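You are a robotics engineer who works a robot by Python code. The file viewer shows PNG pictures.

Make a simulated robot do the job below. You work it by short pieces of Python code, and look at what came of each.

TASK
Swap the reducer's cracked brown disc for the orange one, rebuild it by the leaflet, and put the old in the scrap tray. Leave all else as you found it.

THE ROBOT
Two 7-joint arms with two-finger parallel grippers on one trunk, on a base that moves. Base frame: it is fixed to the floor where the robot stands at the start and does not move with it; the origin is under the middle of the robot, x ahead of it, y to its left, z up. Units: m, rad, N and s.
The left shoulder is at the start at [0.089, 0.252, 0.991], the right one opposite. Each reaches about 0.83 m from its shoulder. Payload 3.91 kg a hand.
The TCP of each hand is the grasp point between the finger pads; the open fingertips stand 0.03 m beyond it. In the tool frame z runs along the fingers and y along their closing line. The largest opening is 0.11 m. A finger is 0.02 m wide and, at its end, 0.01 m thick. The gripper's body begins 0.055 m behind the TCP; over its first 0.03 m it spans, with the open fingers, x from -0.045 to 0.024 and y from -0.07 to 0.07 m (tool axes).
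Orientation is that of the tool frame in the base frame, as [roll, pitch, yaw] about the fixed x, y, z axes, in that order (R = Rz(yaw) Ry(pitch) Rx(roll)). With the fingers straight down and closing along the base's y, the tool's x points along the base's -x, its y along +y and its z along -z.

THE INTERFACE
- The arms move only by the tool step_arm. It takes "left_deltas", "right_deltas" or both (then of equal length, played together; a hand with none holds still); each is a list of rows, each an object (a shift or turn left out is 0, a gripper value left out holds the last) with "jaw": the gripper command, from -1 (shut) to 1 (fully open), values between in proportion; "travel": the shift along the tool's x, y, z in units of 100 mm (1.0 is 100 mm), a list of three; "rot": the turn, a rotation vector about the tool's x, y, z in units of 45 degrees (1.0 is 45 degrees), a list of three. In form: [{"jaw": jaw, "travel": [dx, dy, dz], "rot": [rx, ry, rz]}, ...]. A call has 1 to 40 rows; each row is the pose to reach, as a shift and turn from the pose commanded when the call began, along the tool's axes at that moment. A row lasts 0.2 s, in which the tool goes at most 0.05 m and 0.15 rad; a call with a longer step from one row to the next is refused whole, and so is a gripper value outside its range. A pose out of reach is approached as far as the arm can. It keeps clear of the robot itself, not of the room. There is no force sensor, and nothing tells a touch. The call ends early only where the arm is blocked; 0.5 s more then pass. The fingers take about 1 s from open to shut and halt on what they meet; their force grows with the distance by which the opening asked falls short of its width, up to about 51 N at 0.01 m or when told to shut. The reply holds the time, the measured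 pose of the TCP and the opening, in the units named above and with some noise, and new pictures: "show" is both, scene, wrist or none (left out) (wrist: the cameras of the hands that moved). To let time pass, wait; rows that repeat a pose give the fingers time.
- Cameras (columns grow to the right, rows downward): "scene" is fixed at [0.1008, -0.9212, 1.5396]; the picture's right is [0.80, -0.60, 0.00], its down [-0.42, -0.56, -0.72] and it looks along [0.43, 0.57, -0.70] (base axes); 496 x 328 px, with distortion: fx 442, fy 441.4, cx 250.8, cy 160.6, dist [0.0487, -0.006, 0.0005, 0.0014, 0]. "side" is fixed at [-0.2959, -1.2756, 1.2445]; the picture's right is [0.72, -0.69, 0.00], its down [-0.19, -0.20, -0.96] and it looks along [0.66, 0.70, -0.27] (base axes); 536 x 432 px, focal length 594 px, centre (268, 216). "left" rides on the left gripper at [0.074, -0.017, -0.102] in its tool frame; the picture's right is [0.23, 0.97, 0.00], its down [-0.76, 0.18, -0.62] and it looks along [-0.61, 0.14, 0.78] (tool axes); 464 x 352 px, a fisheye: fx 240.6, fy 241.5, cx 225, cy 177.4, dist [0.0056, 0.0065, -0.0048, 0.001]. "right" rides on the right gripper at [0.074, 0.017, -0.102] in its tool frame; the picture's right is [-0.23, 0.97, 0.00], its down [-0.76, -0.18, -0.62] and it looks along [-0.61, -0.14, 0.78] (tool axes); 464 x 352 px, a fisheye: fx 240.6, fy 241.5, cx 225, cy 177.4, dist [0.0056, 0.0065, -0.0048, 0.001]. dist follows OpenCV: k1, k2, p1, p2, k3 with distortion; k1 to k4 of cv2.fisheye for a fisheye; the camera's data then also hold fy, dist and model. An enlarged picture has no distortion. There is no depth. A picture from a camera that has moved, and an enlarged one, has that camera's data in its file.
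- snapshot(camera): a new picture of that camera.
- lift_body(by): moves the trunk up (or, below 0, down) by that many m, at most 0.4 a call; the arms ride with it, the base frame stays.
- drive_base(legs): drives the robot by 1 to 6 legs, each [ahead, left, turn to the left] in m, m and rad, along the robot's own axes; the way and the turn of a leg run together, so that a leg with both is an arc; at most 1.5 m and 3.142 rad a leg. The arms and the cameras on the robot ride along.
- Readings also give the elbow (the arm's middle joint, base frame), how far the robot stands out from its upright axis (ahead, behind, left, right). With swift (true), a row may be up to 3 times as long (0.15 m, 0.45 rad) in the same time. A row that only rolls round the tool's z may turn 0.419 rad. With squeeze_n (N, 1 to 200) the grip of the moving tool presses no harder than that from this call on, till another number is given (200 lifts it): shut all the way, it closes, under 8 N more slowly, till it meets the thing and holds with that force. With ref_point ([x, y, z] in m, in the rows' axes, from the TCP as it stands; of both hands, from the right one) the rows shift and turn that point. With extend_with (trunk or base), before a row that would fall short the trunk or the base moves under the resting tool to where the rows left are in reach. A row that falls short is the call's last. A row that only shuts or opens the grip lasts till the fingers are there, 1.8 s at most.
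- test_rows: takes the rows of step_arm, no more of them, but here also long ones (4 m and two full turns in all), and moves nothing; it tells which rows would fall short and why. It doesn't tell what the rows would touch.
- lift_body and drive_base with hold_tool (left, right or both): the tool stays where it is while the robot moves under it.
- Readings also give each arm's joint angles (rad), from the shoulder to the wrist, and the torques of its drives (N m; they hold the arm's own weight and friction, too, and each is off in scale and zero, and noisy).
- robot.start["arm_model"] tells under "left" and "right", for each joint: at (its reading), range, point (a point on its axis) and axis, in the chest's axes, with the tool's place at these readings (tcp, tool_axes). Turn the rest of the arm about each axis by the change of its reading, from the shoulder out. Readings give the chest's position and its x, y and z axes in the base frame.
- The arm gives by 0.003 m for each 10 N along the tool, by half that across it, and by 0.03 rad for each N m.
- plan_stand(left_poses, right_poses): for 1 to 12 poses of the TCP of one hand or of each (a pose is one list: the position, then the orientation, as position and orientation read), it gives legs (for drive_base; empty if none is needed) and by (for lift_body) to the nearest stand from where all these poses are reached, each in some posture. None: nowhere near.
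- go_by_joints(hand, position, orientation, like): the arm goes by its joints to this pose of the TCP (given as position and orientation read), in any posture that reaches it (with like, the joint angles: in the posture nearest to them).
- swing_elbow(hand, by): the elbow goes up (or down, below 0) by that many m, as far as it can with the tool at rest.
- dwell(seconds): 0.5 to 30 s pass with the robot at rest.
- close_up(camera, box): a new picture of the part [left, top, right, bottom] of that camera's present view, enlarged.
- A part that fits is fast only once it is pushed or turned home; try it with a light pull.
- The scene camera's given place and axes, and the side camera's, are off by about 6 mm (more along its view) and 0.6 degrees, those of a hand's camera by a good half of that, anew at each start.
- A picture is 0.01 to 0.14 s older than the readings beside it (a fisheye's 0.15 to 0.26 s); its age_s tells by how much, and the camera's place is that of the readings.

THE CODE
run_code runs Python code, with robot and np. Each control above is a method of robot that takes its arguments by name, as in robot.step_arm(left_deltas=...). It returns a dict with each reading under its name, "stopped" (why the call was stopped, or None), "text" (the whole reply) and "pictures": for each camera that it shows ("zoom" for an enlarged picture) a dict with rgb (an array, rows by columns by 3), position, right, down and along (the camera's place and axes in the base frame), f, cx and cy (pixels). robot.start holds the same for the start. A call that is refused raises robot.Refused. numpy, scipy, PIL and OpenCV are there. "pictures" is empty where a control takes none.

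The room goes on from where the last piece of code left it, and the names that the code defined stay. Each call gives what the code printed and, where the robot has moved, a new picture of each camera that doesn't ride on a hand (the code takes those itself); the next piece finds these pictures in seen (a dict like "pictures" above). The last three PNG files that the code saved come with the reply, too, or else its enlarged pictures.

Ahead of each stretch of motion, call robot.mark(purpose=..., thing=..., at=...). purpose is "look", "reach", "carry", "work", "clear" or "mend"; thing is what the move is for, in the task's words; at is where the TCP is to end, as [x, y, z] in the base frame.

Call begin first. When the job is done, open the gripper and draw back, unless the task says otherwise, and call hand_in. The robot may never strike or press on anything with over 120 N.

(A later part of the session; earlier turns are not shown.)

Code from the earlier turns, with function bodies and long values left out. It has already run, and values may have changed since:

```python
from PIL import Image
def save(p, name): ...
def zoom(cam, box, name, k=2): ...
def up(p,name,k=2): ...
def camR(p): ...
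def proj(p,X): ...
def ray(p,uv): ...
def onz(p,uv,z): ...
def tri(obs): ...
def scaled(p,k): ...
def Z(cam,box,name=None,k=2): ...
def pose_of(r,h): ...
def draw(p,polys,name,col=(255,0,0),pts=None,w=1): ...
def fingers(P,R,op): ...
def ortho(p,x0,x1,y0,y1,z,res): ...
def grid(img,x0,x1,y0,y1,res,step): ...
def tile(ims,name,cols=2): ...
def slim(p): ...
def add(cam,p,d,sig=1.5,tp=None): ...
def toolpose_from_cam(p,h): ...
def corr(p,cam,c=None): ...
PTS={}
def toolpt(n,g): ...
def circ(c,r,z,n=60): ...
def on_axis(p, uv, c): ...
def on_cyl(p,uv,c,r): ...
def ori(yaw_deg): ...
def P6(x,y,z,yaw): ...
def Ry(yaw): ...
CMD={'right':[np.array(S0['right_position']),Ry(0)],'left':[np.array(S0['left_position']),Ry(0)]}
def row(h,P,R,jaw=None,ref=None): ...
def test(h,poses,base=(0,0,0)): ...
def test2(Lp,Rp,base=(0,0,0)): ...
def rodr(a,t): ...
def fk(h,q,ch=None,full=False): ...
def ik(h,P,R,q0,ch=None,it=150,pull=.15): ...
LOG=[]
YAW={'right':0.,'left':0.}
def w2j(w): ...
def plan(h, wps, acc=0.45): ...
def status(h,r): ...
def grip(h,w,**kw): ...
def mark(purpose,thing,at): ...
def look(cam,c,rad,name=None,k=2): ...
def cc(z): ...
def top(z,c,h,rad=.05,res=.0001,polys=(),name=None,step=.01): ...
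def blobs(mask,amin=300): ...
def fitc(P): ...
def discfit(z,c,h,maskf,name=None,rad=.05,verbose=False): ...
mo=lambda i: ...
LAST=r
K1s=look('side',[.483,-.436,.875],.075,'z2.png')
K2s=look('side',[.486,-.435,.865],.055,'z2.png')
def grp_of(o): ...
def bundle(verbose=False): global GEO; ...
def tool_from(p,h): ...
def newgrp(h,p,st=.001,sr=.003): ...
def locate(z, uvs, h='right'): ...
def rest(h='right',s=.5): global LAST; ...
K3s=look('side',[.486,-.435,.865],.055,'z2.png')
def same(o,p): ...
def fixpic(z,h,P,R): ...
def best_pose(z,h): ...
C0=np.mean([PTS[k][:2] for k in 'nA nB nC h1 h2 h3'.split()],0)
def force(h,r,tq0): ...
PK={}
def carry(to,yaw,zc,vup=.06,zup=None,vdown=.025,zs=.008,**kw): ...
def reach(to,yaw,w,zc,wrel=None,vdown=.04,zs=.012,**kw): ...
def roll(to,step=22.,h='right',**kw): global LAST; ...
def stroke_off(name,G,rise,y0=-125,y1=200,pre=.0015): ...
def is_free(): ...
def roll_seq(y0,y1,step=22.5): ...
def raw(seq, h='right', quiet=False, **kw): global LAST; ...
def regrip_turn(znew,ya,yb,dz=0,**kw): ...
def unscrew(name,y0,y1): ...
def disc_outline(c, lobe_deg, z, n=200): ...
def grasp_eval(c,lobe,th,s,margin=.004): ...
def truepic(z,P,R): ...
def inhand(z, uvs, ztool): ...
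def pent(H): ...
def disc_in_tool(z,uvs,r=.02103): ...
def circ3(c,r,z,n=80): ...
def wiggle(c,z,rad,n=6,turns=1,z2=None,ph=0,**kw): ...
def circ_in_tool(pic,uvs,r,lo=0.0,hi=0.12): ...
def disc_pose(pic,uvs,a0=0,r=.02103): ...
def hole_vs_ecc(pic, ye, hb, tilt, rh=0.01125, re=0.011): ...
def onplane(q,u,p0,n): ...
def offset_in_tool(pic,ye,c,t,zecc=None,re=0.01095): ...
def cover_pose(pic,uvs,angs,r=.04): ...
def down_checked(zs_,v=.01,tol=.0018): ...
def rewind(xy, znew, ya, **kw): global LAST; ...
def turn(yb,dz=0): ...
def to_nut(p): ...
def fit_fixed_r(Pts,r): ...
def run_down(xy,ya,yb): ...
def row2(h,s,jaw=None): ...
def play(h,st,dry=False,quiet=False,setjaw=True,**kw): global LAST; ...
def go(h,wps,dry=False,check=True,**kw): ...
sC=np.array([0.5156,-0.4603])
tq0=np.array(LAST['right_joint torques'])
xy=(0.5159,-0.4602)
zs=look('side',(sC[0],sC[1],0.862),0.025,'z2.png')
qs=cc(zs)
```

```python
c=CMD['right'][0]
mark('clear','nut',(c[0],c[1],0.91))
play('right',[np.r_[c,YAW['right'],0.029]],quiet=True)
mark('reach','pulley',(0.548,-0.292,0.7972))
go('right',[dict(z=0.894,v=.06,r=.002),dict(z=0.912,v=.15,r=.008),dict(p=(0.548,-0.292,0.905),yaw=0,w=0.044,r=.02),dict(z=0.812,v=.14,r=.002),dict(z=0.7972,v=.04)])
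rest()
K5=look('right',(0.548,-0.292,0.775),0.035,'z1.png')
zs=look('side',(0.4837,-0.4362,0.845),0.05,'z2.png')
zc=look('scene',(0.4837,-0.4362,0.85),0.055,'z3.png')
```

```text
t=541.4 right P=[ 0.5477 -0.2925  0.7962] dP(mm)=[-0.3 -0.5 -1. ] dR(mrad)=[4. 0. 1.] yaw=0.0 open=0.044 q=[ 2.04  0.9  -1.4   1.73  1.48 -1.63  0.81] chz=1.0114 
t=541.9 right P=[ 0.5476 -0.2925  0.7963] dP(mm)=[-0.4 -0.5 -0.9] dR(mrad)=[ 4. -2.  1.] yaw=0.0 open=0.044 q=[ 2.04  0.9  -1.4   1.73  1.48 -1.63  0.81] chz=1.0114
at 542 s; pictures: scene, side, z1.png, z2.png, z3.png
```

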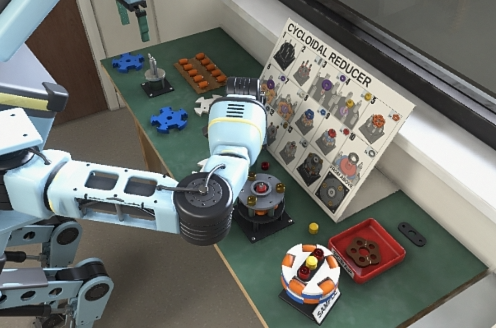

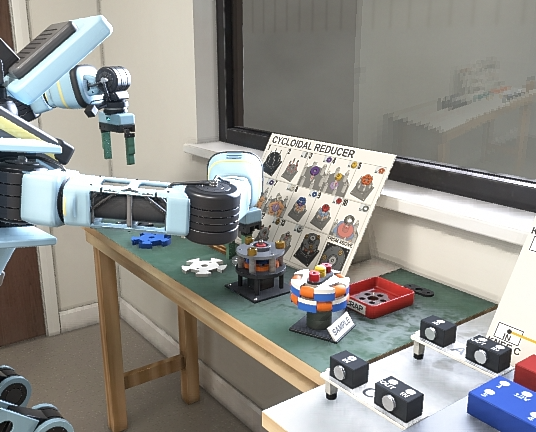

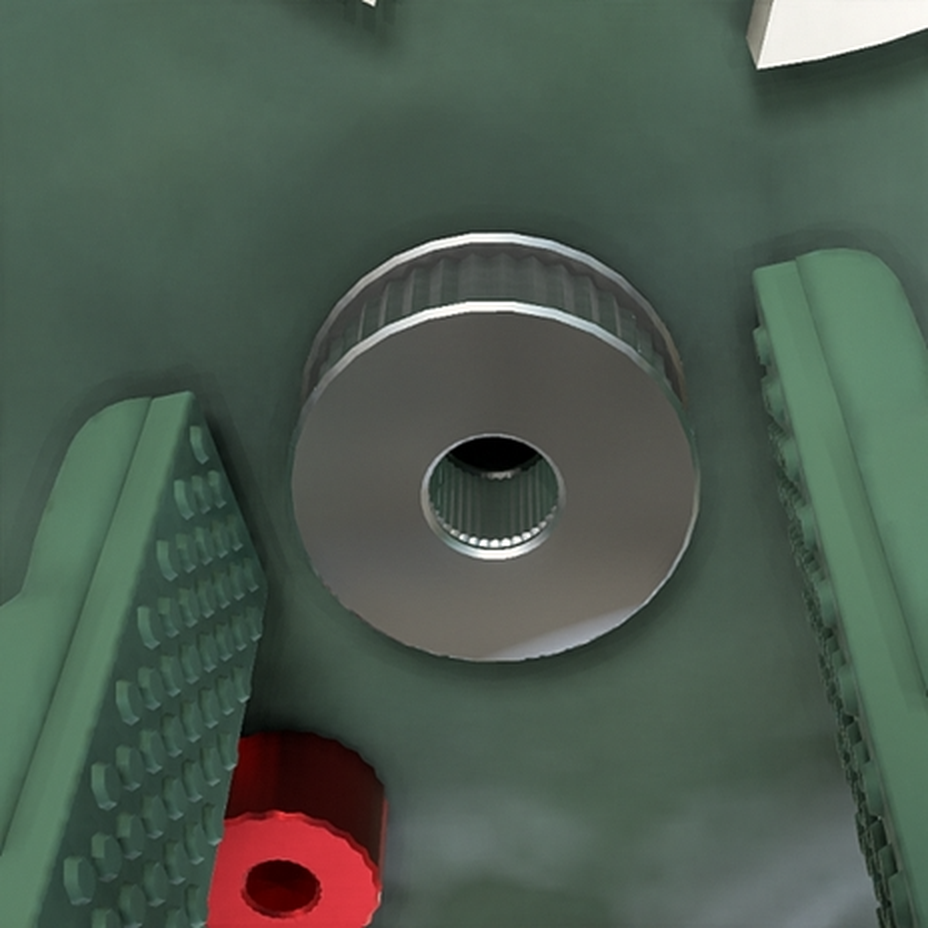

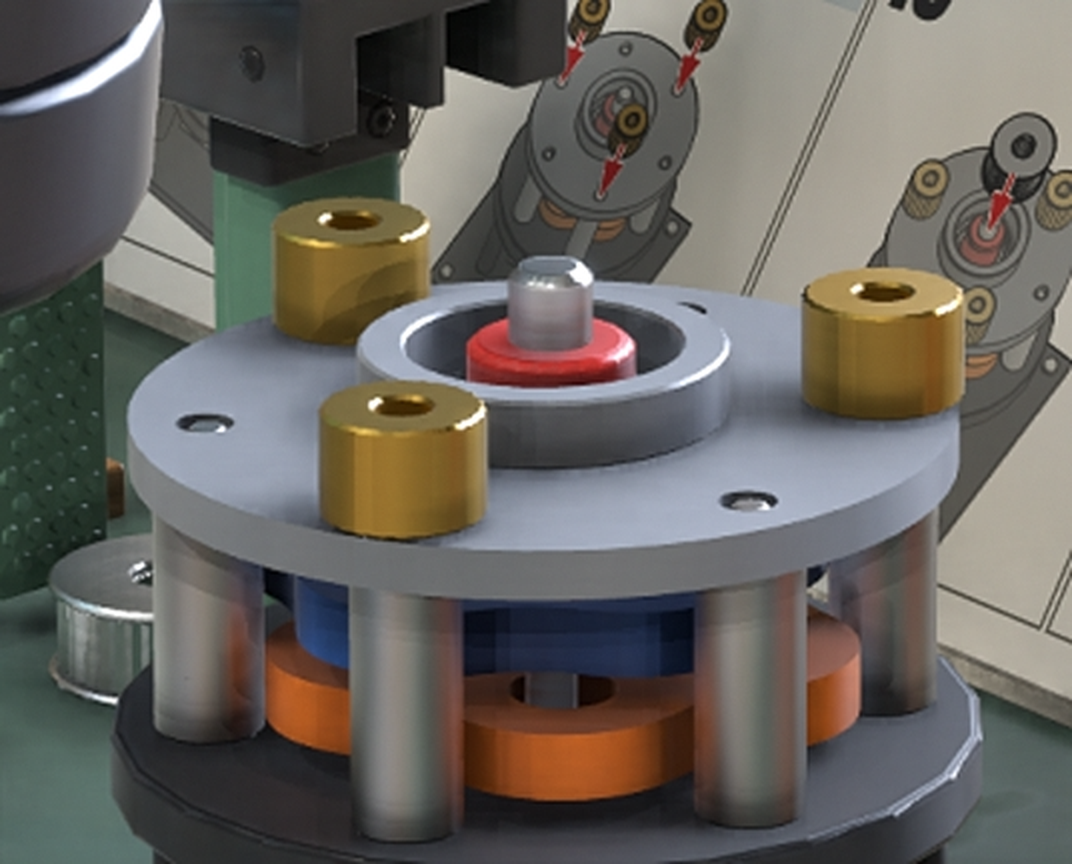

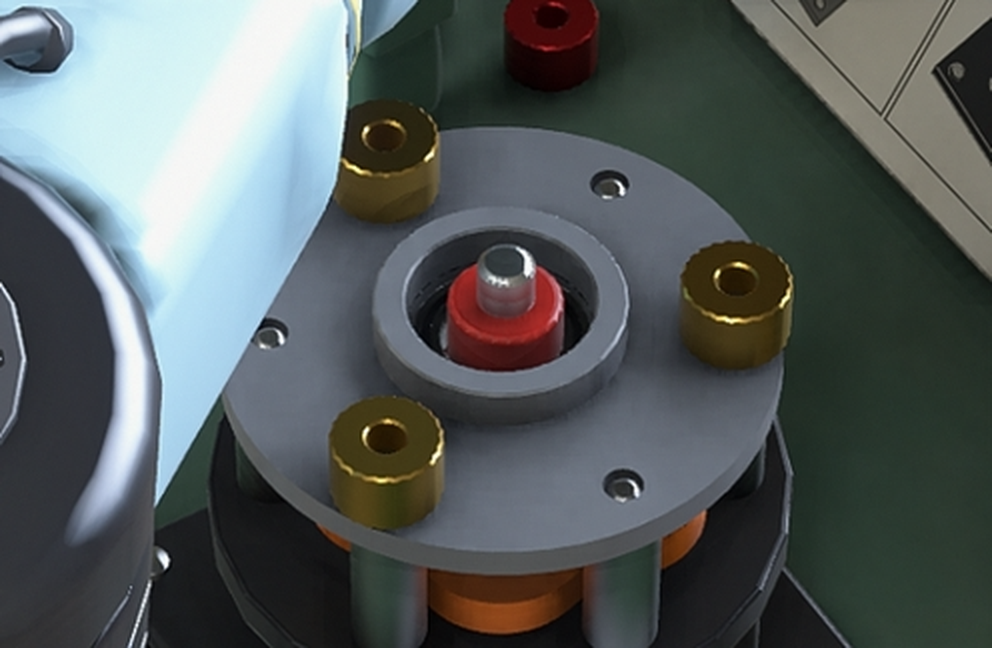

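```python
rim=[(290,485),(315,395),(395,325),(495,301),(595,325),(670,395),(700,487),(675,575),(595,640),(495,662),(390,640),(315,570)]
ck=fitc(inhand(K5,rim,0.0213)); print(ck,inhand(K5,[(493,496)],0.0213))
qs=cc(zs); qc=cc(zc)
sp=onz(qc,(507,262),0.8652); print('spigot',sp,[onz(qc,u,0.8612)-PTS[n] for n,u in (('nA',(386,437)),('nB',(383,135)),('nC',(735,279)))], proj(qs,[np.r_[C0[:2],0.865]]))
SP=np.array([0.4843,-0.4364])
p=CMD['right'][0]+Ry(0)@np.r_[ck[0]*0.8,0]; print(p)
if np.linalg.norm(ck[0])>0.0007: play('right',[np.r_[p,0,0.044]],quiet=True)
grip('right',0.0,squeeze_n=45)
assert 0.029<LAST['right_opening']<0.034
mark('carry','pulley',(SP[0],SP[1],0.8922))
go('right',[dict(z=0.809,v=.04,r=.002),dict(z=0.917,v=.14,r=.015),dict(p=(SP[0],SP[1],0.917),r=.006,v=.16),dict(z=0.9040,v=.04)])
rest(); tq0=np.array(LAST['right_joint torques'])
K6=look('right',(0.4837,-0.4362,0.865),0.06,'z1.png')
zs=look('side',(0.4837,-0.4362,0.868),0.028,'z2.png')
```

```text
(array([-0.0001, -0.0001]), np.float64(0.01620589060617389)) [[-0.0001 -0.0002]]
spigot [ 0.4845 -0.4367  0.8652] [array([-0.0002, -0.0006, -0.    ]), array([-0.0003, -0.0005, -0.    ]), array([-0.0007, -0.0004,  0.0001])] [[545.0358 271.5628]]
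[ 0.5481 -0.2921  0.7972]
t=542.8 right P=[ 0.5476 -0.2925  0.7963] dP(mm)=[-0.4 -0.5 -0.9] dR(mrad)=[ 4. -2.  1.] yaw=0.0 open=0.0309 q=[ 2.04  0.9  -1.4   1.73  1.48 -1.63  0.81] chz=1.0114 
t=545.7 right P=[ 0.4837 -0.4363  0.9027] dP(mm)=[-0.6  0.1 -1.3] dR(mrad)=[-3.  6.  2.] yaw=0.0 open=0.0308 q=[ 2.22  1.26 -1.3   1.79  1.64 -1.86  0.53] chz=1.0082 
t=546.2 right P=[ 0.4837 -0.4363  0.9032] dP(mm)=[-0.6  0.1 -0.8] dR(mrad)=[-3.  4. -1.] yaw=0.0 open=0.0308 q=[ 2.22  1.26 -1.3   1.79  1.64 -1.86  0.53] chz=1.0082
at 546 s; pictures: scene, side, z1.png, z2.png
```

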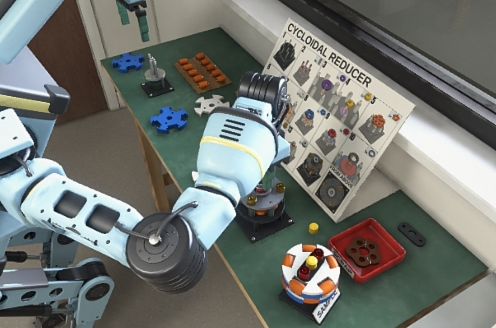

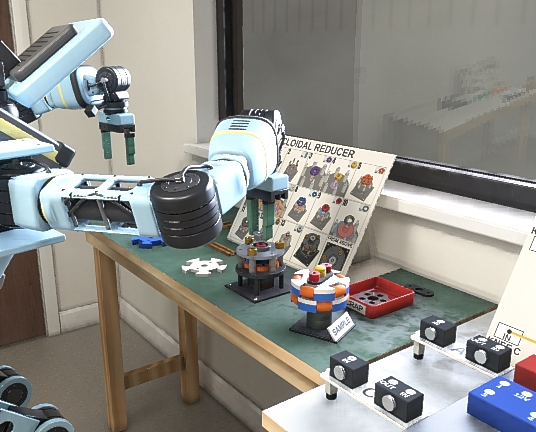

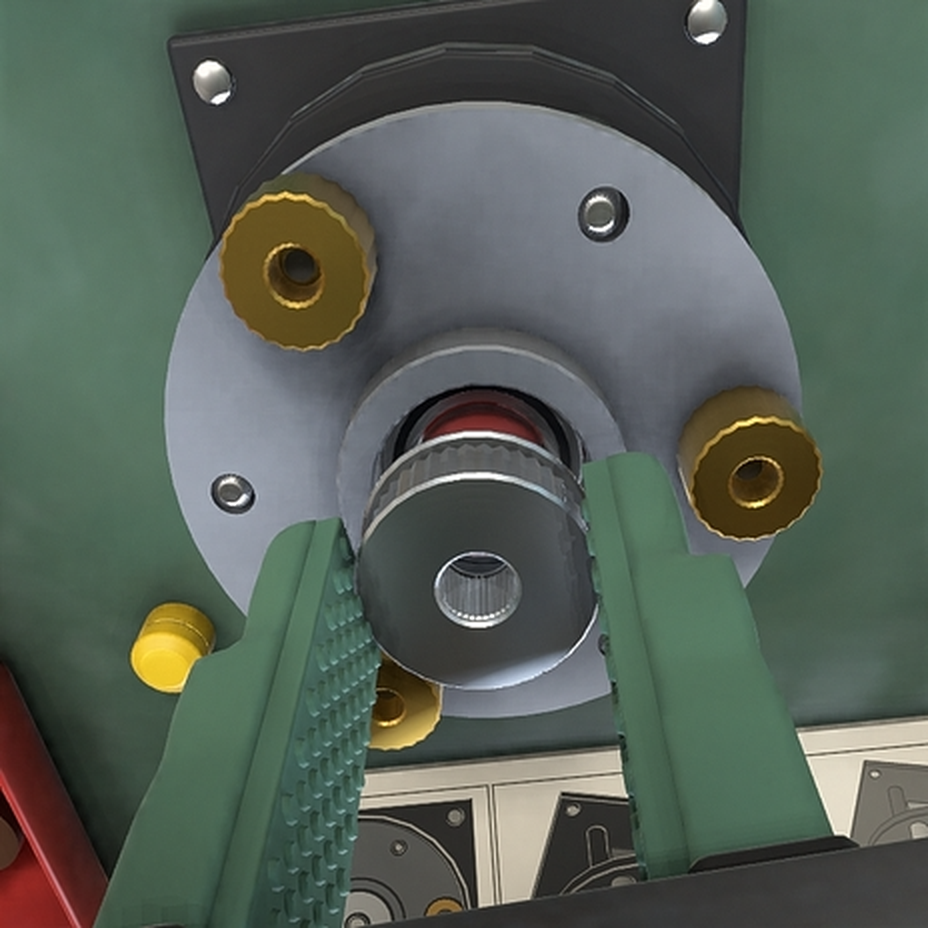

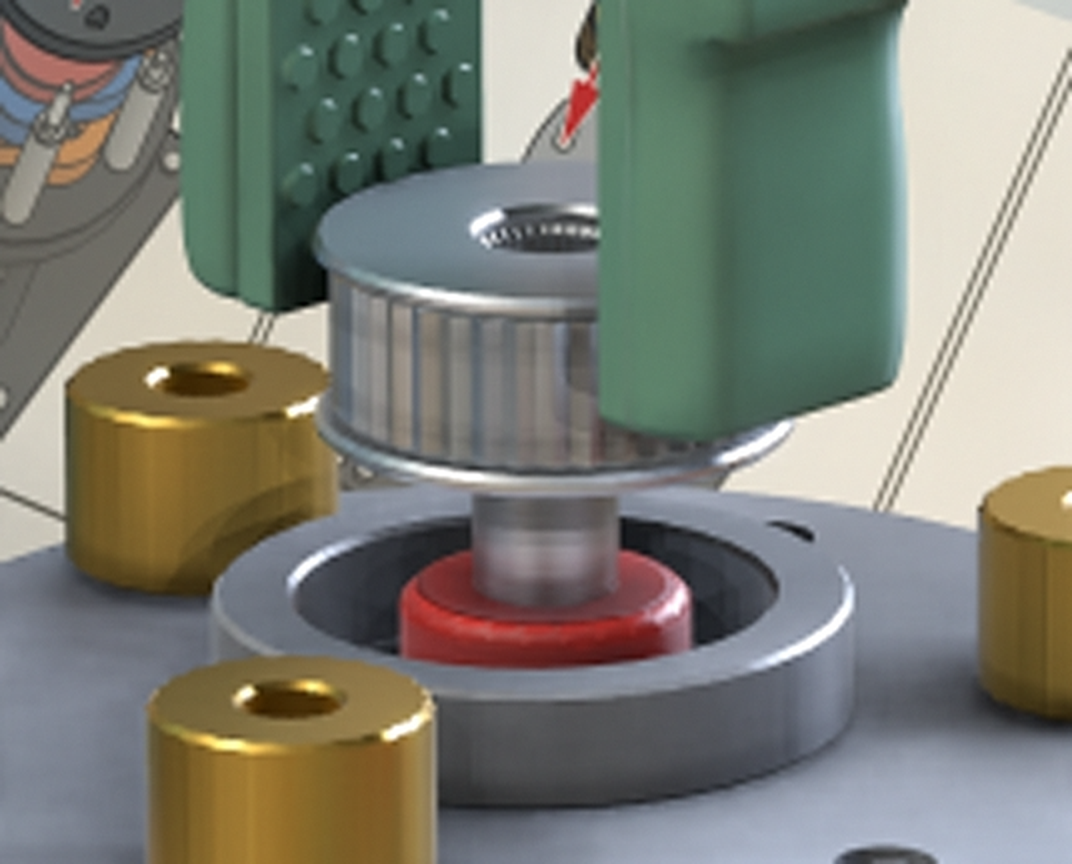

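```python
P,R=locate(K6,dict(nA=(294,275),nB=(755,483),p1=(599,210),p3=(232,492),nC=(384,707)))
ckk=np.r_[inhand(K6,[(478,589)],0.0213)[0],0.0213]; X=P+R@(ckk+[0,0,0.0148]); print(ckk,X)
qs=cc(zs); print(proj(qs,[X,[0.4849,-0.4362,X[2]],[0.4845,-0.4362,X[2]]]))
K6z=look('right',(0.4845,-0.4362,0.875),0.014,'z1.png')
```

```text
locate: P [ 0.4843 -0.4364  0.9044] rot [-3.8  0.6 -0.6] rms px 1.39 cmd [ 0.4843 -0.4364  0.904 ]
[-0.0001  0.0002  0.0213] [ 0.4844 -0.4363  0.8683]
[[544.7771 420.5991]
 [549.1174 418.4562]
 [544.8163 419.7264]]
at 546 s; pictures: z1.png
```

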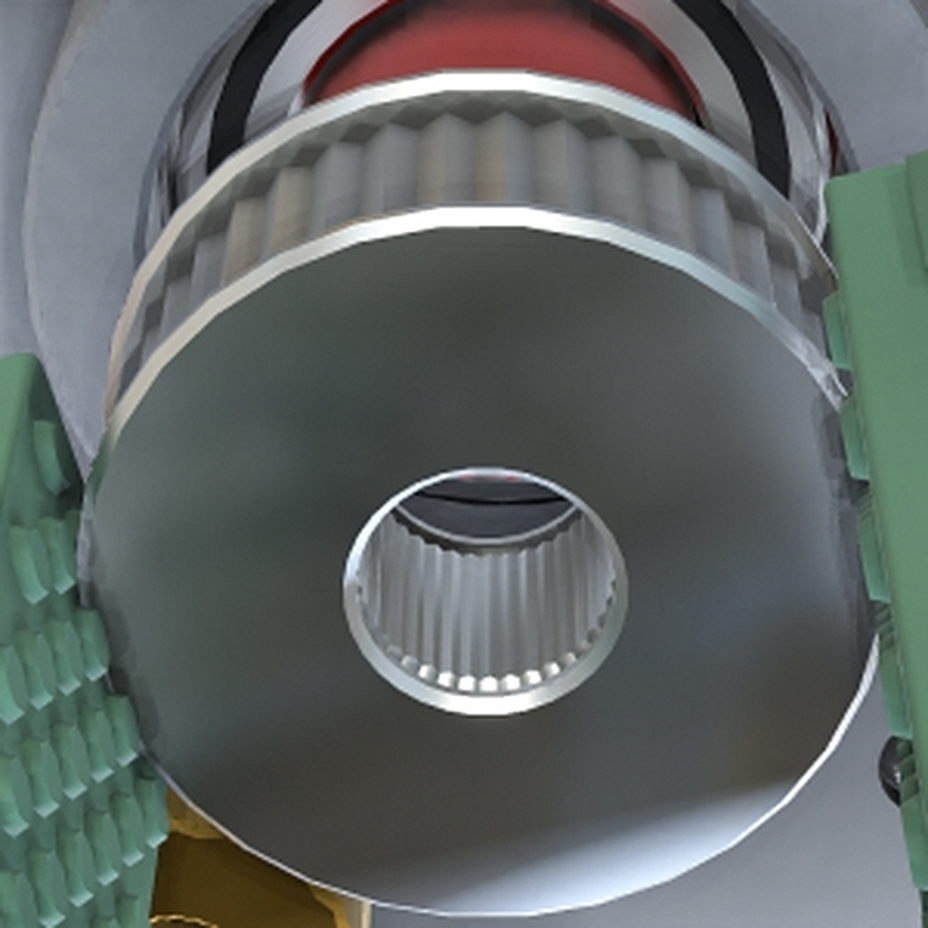

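```python
go('right',[dict(p=(0.4843,-0.4359,0.9025),v=.008,r=.0005),dict(z=0.8912,v=.012)])
rest(); print(force('right',LAST,tq0))
zs=look('side',(0.4837,-0.4362,0.868),0.028,'z2.png'); qs=cc(zs); print(proj(qs,[PTS['knob']]))
```

```text
t=547.8 right P=[ 0.4845 -0.4351  0.8926] dP(mm)=[0.2 0.8 1.4] dR(mrad)=[ 1. -0. -1.] yaw=0.0 open=0.0308 q=[ 2.2   1.27 -1.31  1.8   1.63 -1.83  0.54] chz=1.0082 
t=548.3 right P=[ 0.4845 -0.435   0.8926] dP(mm)=[0.2 0.9 1.4] dR(mrad)=[ 1. -0. -1.] yaw=0.0 open=0.0308 q=[ 2.2   1.27 -1.31  1.8   1.63 -1.83  0.54] chz=1.0082 
(array([-1.1, -1. , -4. ]), array([-1.59,  0.79, -1.54,  0.04,  0.06,  0.1 ,  0.  ]))
[[535.9532 386.6941]]
at 548 s; pictures: scene, side, z2.png
```

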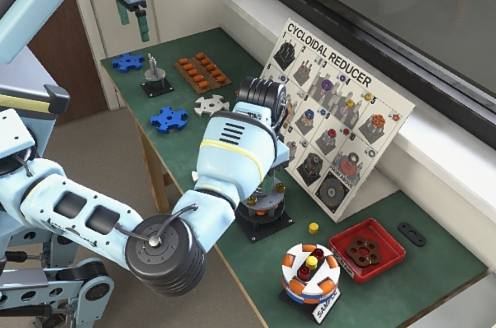

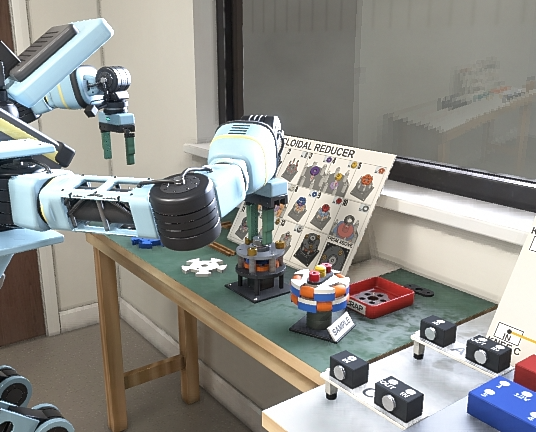

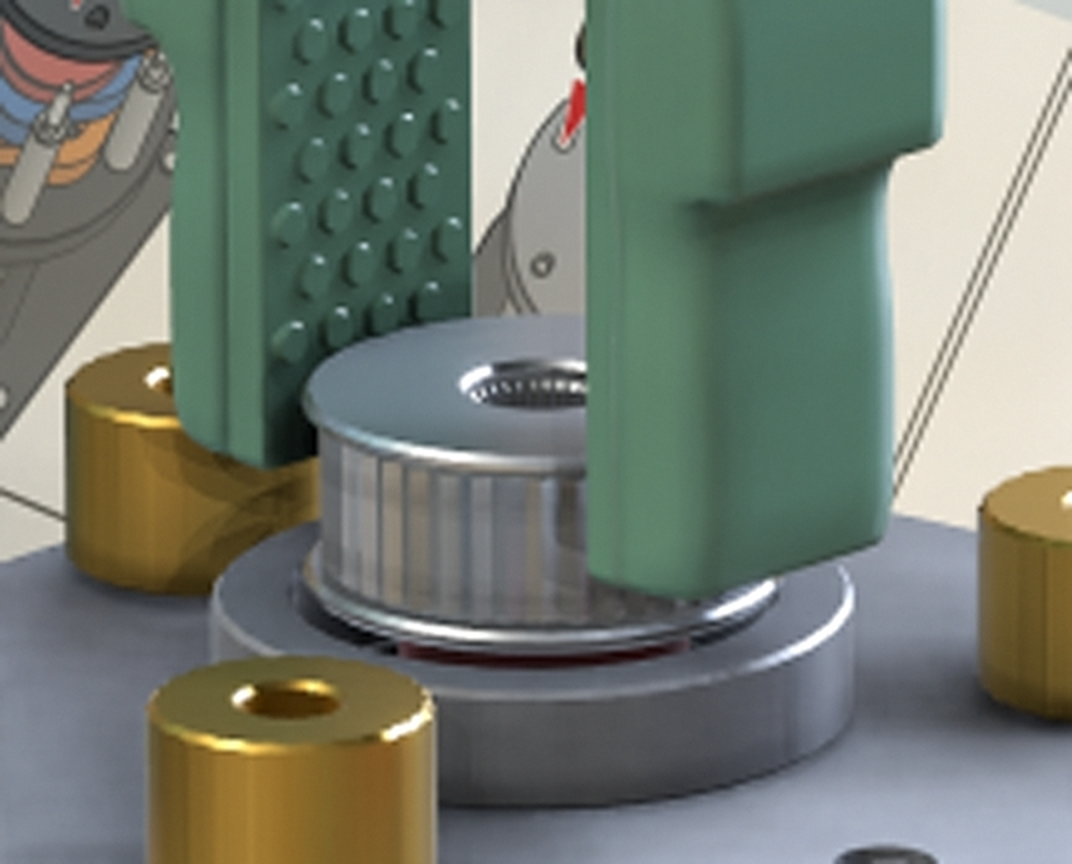

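```python
mark('work','pulley',(0.4843,-0.4359,0.8915))
go('right',[dict(z=0.8845,v=.01)])
rest(); print(force('right',LAST,tq0))
zs=look('side',(0.4837,-0.4362,0.868),0.028,'z2.png')
zs2=look('side',(0.4837,-0.4362,0.845),0.05,'z1.png')
```

```text
t=549.2 right P=[ 0.4844 -0.4351  0.8925] dP(mm)=[0.1 0.8 8. ] dR(mrad)=[ 1. -1. -1.] yaw=0.0 open=0.0308 q=[ 2.2   1.27 -1.31  1.8   1.63 -1.83  0.53] chz=1.0075 
t=549.7 right P=[ 0.4843 -0.4349  0.8925] dP(mm)=[0. 1. 8.] dR(mrad)=[-5. -7. -1.] yaw=0.0 open=0.0308 q=[ 2.2   1.27 -1.31  1.8   1.63 -1.82  0.54] chz=1.0074 
(array([  0. ,   0.6, -19.1]), array([-6.3 , -0.28, -7.74,  0.24,  0.37,  0.23,  0.02]))
at 550 s; pictures: scene, side, z2.png, z1.png
```

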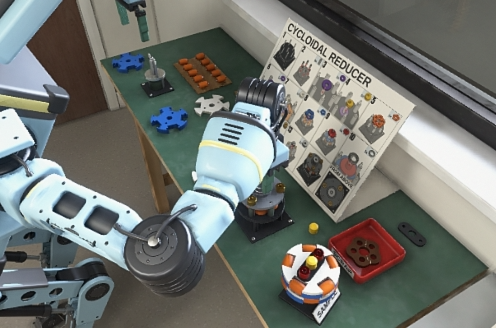

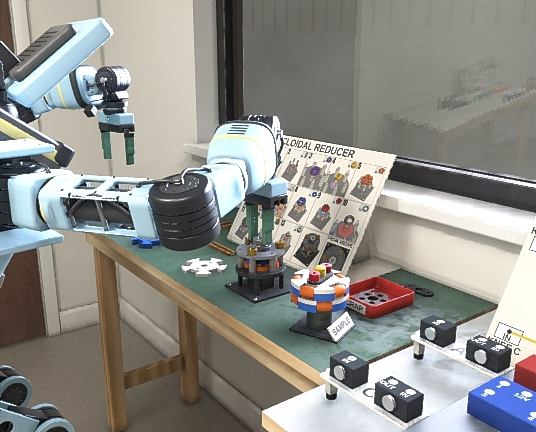

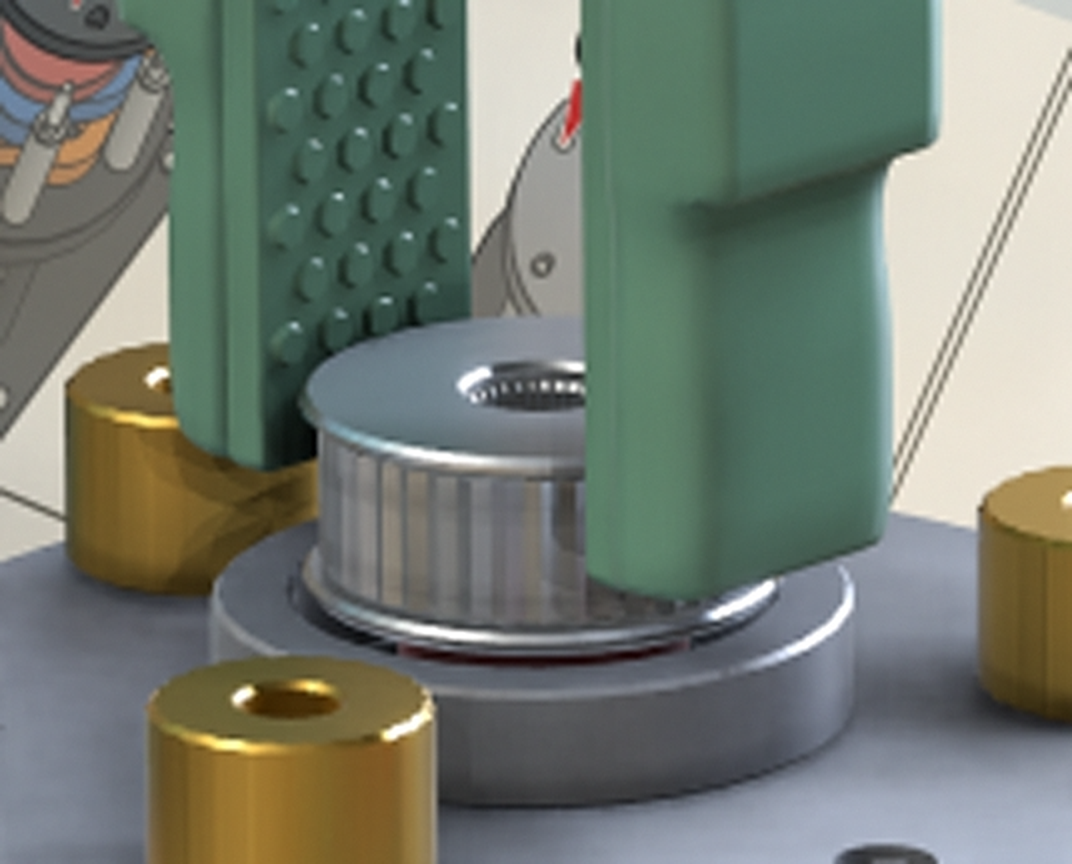

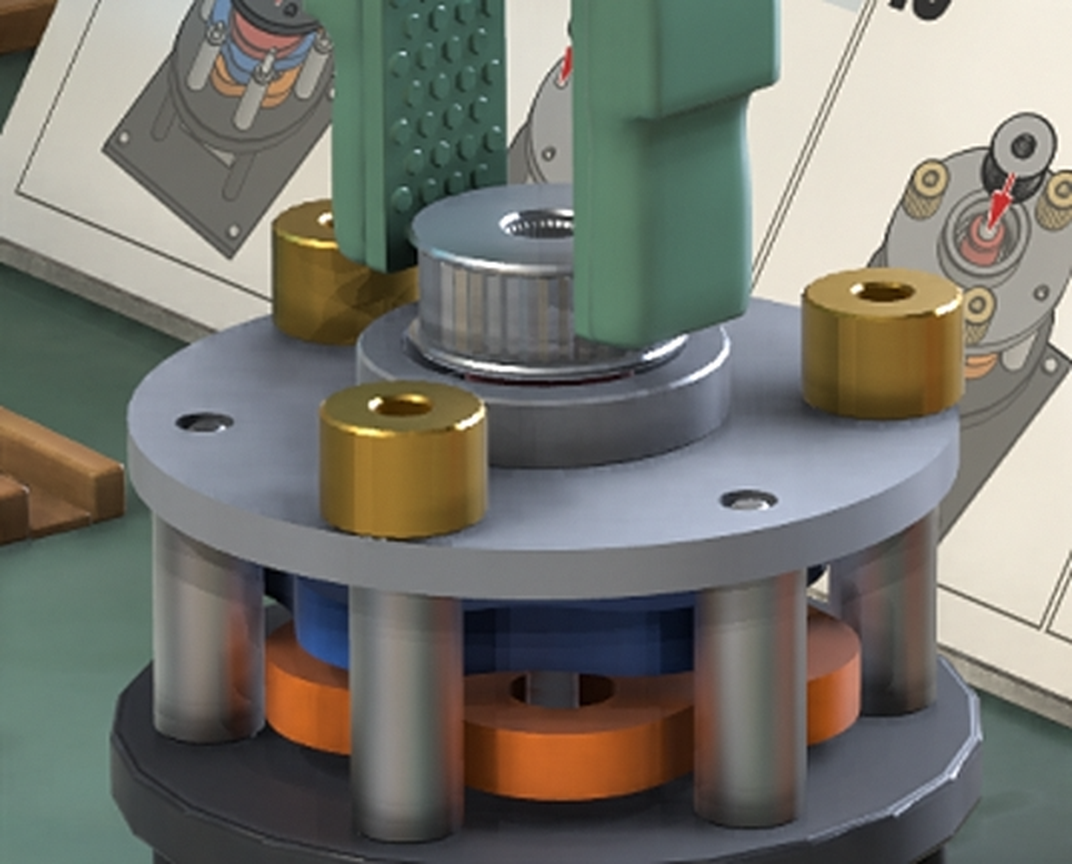

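```python
for i,l in enumerate(LOG[:13]):
    if 'right_position' in l: print(i,l['time_s'],np.array(l['right_position']),l['right_opening'],l['right_joint torques'])
go('right',[dict(z=0.8962,v=.014)])
rest(); print(force('right',LAST,tq0),LAST['right_joint torques'],tq0)
zs=look('side',(0.4837,-0.4362,0.868),0.028,'z2.png')
zs2=look('side',(0.4837,-0.4362,0.845),0.05,'z1.png')
```

```text
0 4.0 [ 0.2816 -0.4129  1.052 ] 0.1099 [0.84, 13.19, 5.78, -3.5, 0.15, -0.15, -0.07]
1 5.7 [ 0.2816 -0.4129  1.0521] 0.1099 [0.54, 13.07, 5.89, -3.42, 0.12, -0.16, -0.06]
2 6.2 [ 0.2816 -0.4128  1.052 ] 0.1099 [0.69, 13.2, 5.77, -3.51, 0.16, -0.15, -0.09]
3 7.2 [ 0.2816 -0.4129  1.052 ] 0.1099 [0.69, 12.86, 5.78, -3.24, 0.13, -0.15, -0.06]
4 11.2 [ 0.2816 -0.4128  1.0521] 0.1099 [0.81, 12.43, 5.8, -3.37, 0.11, -0.14, -0.08]
5 11.9 [ 0.2815 -0.4129  1.052 ] 0.1099 [0.66, 12.94, 5.79, -3.4, 0.13, -0.12, -0.06]
6 12.5 [ 0.2816 -0.4128  1.052 ] 0.1099 [0.86, 13.31, 5.72, -3.34, 0.14, -0.15, -0.08]
7 15.6 [ 0.2817 -0.4129  1.0519] 0.1099 [0.74, 13.56, 6.05, -3.35, 0.2, -0.19, -0.09]
8 19.8 [ 0.4856 -0.4345  0.8919] 0.0489 [9.38, 1.3, 9.56, 0.47, 0.14, -0.09, -0.06]
9 21.0 [ 0.4828 -0.4359  0.8932] 0.0418 [9.02, 0.44, 9.44, -0.14, 0.15, -0.17, -0.07]
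10 21.8 [ 0.4828 -0.4359  0.8931] 0.0309 [9.46, 0.79, 9.38, 0.19, 0.12, -0.15, -0.05]
11 22.4 [ 0.4831 -0.436   0.8951] 0.0309 [10.89, 0.27, 12.05, -0.02, 0.07, -0.21, -0.04]
12 23.9 [ 0.4832 -0.437   0.9006] 0.0309 [8.7, 0.95, 8.73, 0.25, -0.01, -0.03, -0.08]
t=551.1 right P=[ 0.4836 -0.4355  0.8953] dP(mm)=[-0.7  0.4 -0.9] dR(mrad)=[-1.  2.  2.] yaw=0.0 open=0.0308 q=[ 2.2   1.27 -1.3   1.8   1.63 -1.84  0.53] chz=1.0069 
t=551.6 right P=[ 0.4835 -0.4355  0.8953] dP(mm)=[-0.8  0.4 -0.9] dR(mrad)=[-1.  1.  2.] yaw=0.0 open=0.0308 q=[ 2.2   1.27 -1.3   1.8   1.63 -1.84  0.53] chz=1.007 
(array([-1. , -1.6,  2.6]), array([ 0.54,  0.98,  1.17, -0.3 ,  0.06, -0.07,  0.02])) [10.31, 1.45, 10.64, -0.12, 0.23, -0.24, -0.06] [ 9.77  0.47  9.47  0.18  0.17 -0.17 -0.08]
at 552 s; pictures: scene, side, z2.png, z1.png
```

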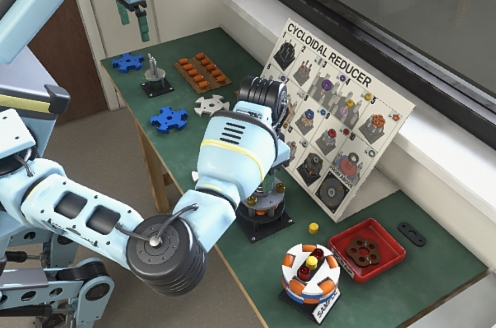

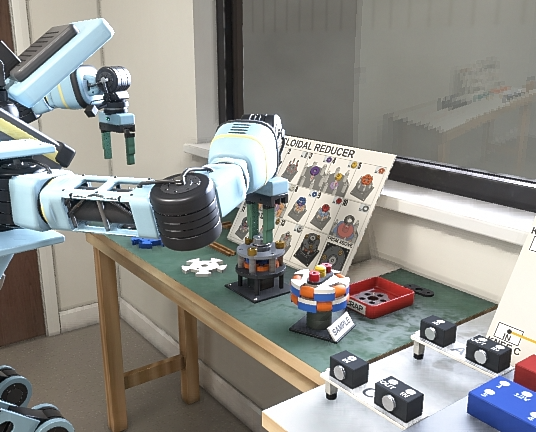

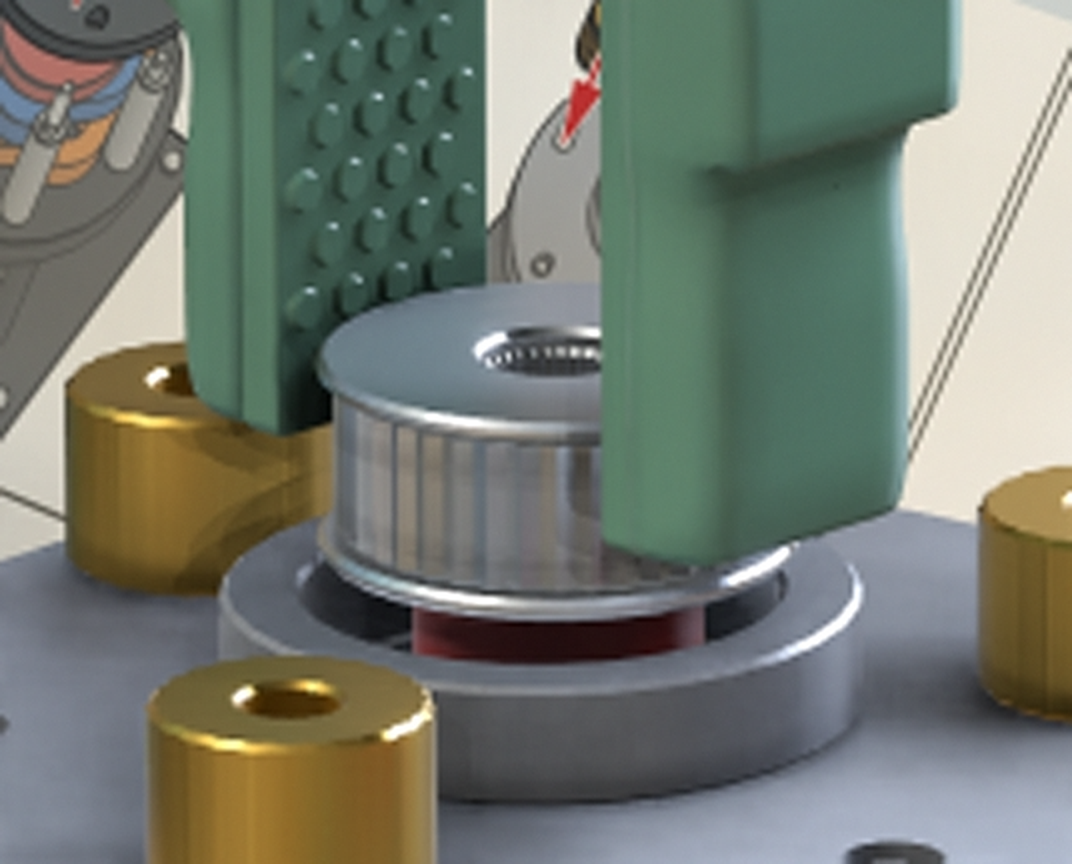

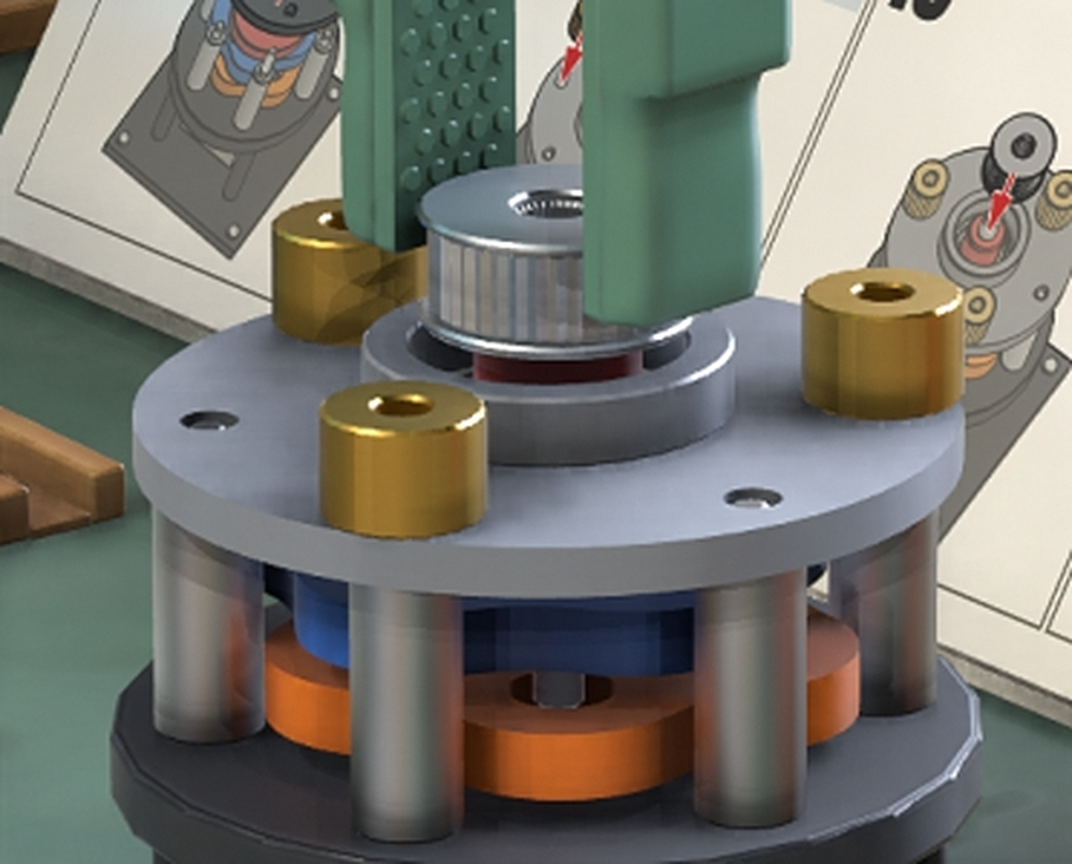

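```python
go('right',[dict(z=0.8974,v=.005)])
rest(); print(force('right',LAST,tq0),LAST['right_joint torques'])
zs=look('side',(0.4837,-0.4362,0.868),0.028,'z2.png')
Image.fromarray(K2s['rgb']).save('z1.png'); Image.fromarray(K3s['rgb']).save('z3.png')
```

```text
t=552.1 right P=[ 0.4836 -0.4356  0.8954] dP(mm)=[-0.7  0.3 -2. ] dR(mrad)=[-1.  2.  2.] yaw=0.0 open=0.0308 q=[ 2.2   1.27 -1.3   1.8   1.63 -1.84  0.53] chz=1.0069 
t=552.6 right P=[ 0.4836 -0.4356  0.8954] dP(mm)=[-0.7  0.3 -2. ] dR(mrad)=[2. 1. 2.] yaw=0.0 open=0.0308 q=[ 2.2   1.27 -1.3   1.8   1.63 -1.84  0.53] chz=1.007 
(array([-1.2, -1.6,  5.9]), array([ 1.4 ,  1.15,  2.77, -0.03, -0.24,  0.03,  0.01])) [11.17, 1.62, 12.24, 0.15, -0.07, -0.14, -0.07]
at 553 s; pictures: scene, side, z2.png, z1.png, z3.png
```

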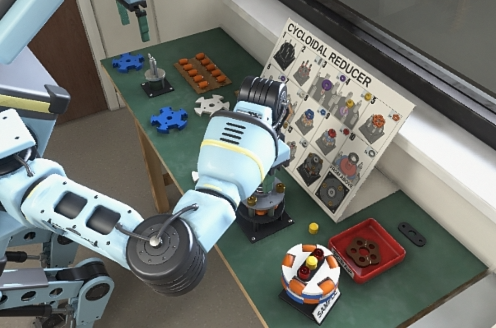

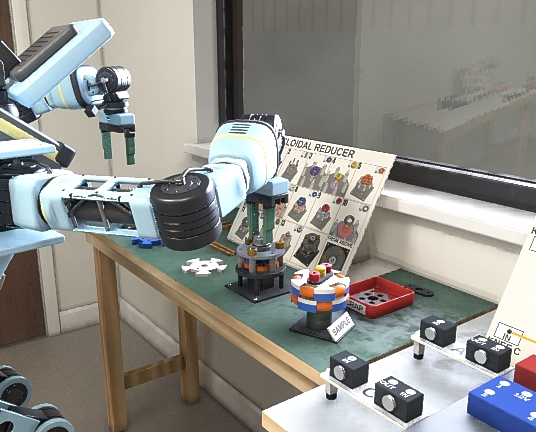

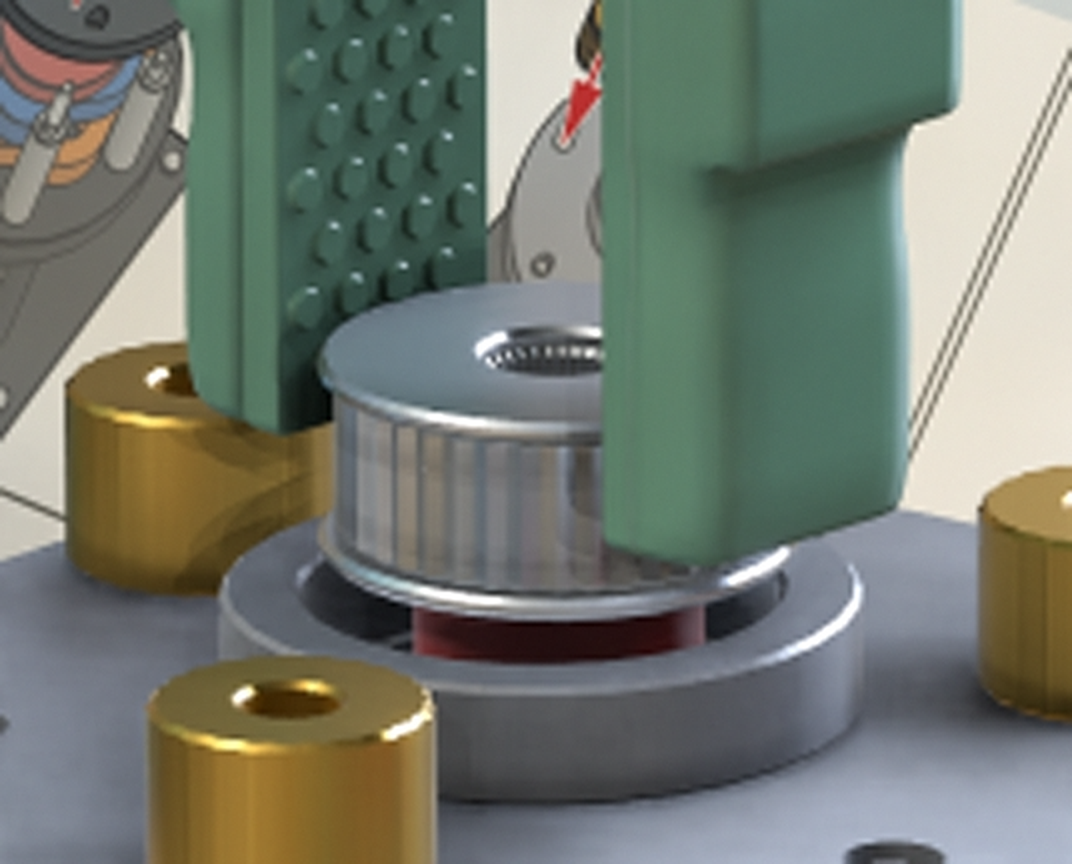

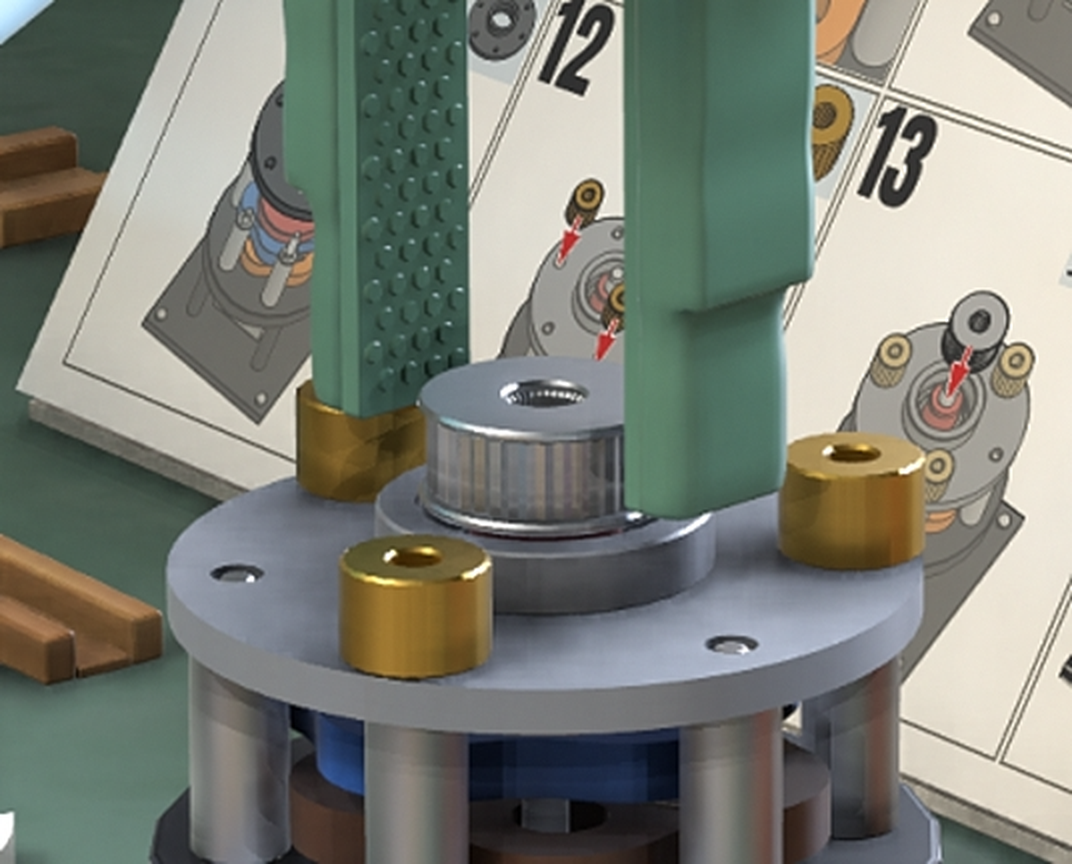

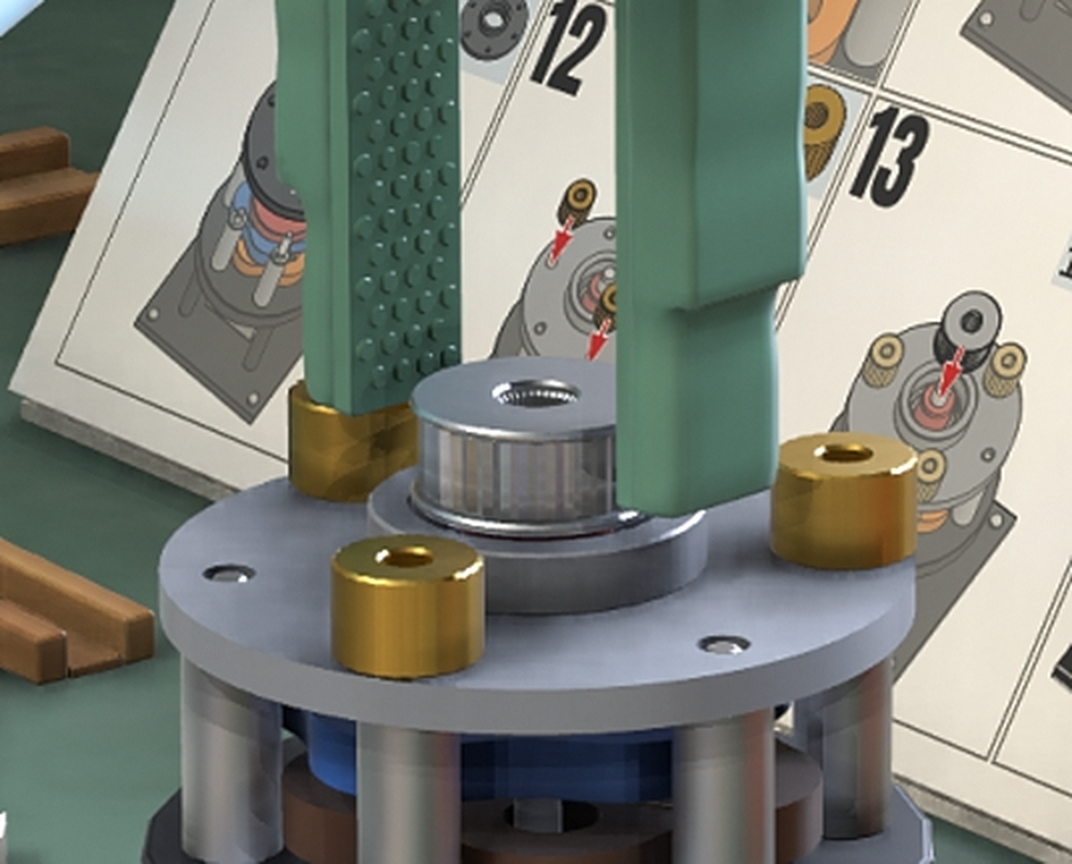

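```python
go('right',[dict(p=(0.4839,-0.4357,0.8912),v=.012)])
print(force('right',LAST,tq0)[0])
mark('clear','pulley',(0.36,-0.42,1.02))
play('right',[np.r_[0.4839,-0.4357,0.8928,0,0.041]])
go('right',[dict(z=0.906,v=.06,r=.002),dict(z=0.97,v=.15,r=.04,w=0.06),dict(p=(0.36,-0.42,1.02),v=.18,w=0.08)])
rest()
F1=look('side',(0.4837,-0.4362,0.83),0.06,'z1.png')
F2=look('scene',(0.4837,-0.4362,0.84),0.07,'z2.png')
F3=look('scene',(0.592,-0.644,0.78),0.09,'z3.png')
```

```text
t=553.5 right P=[ 0.4839 -0.4357  0.8931] dP(mm)=[0.  0.  1.9] dR(mrad)=[-3.  1.  2.] yaw=0.0 open=0.0308 q=[ 2.19  1.27 -1.3   1.8   1.63 -1.83  0.54] chz=1.0071 
[ 0.8 -0.6 -5.9]
t=554.4 right P=[ 0.4838 -0.4357  0.8929] dP(mm)=[-0.1  0.   0.1] dR(mrad)=[-3.  1.  2.] yaw=0.0 open=0.0407 q=[ 2.19  1.27 -1.3   1.8   1.63 -1.83  0.54] chz=1.007 
Traceback (most recent call last):
  File "code175", line 6, in <module>
    go('right',[dict(z=0.906,v=.06,r=.002),dict(z=0.97,v=.15,r=.04,w=0.06),dict(p=(0.36,-0.42,1.02),v=.18,w=0.08)])
    ~~^^^^^^^^^^^^^^^^^^^^^^^^^^^^^^^^^^^^^^^^^^^^^^^^^^^^^^^^^^^^^^^^^^^^^^^^^^^^^^^^^^^^^^^^^^^^^^^^^^^^^^^^^^^^^
  File "code162", line 20, in go
    if 'every row is in reach' not in t: raise RuntimeError(t)
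                                         ^^^^^^^^^^^^^^^^^^^^^
RuntimeError: right hand would fall short: row 8, 9 (row 8: joint 1, 6 at its end (1 is at the shoulder); short by 0.022 m and 0.0 rad; another posture of the arm reaches the last pose; with extend_with the robot looks for a place from which the rows are in reach)
at 554 s; pictures: scene, side
```

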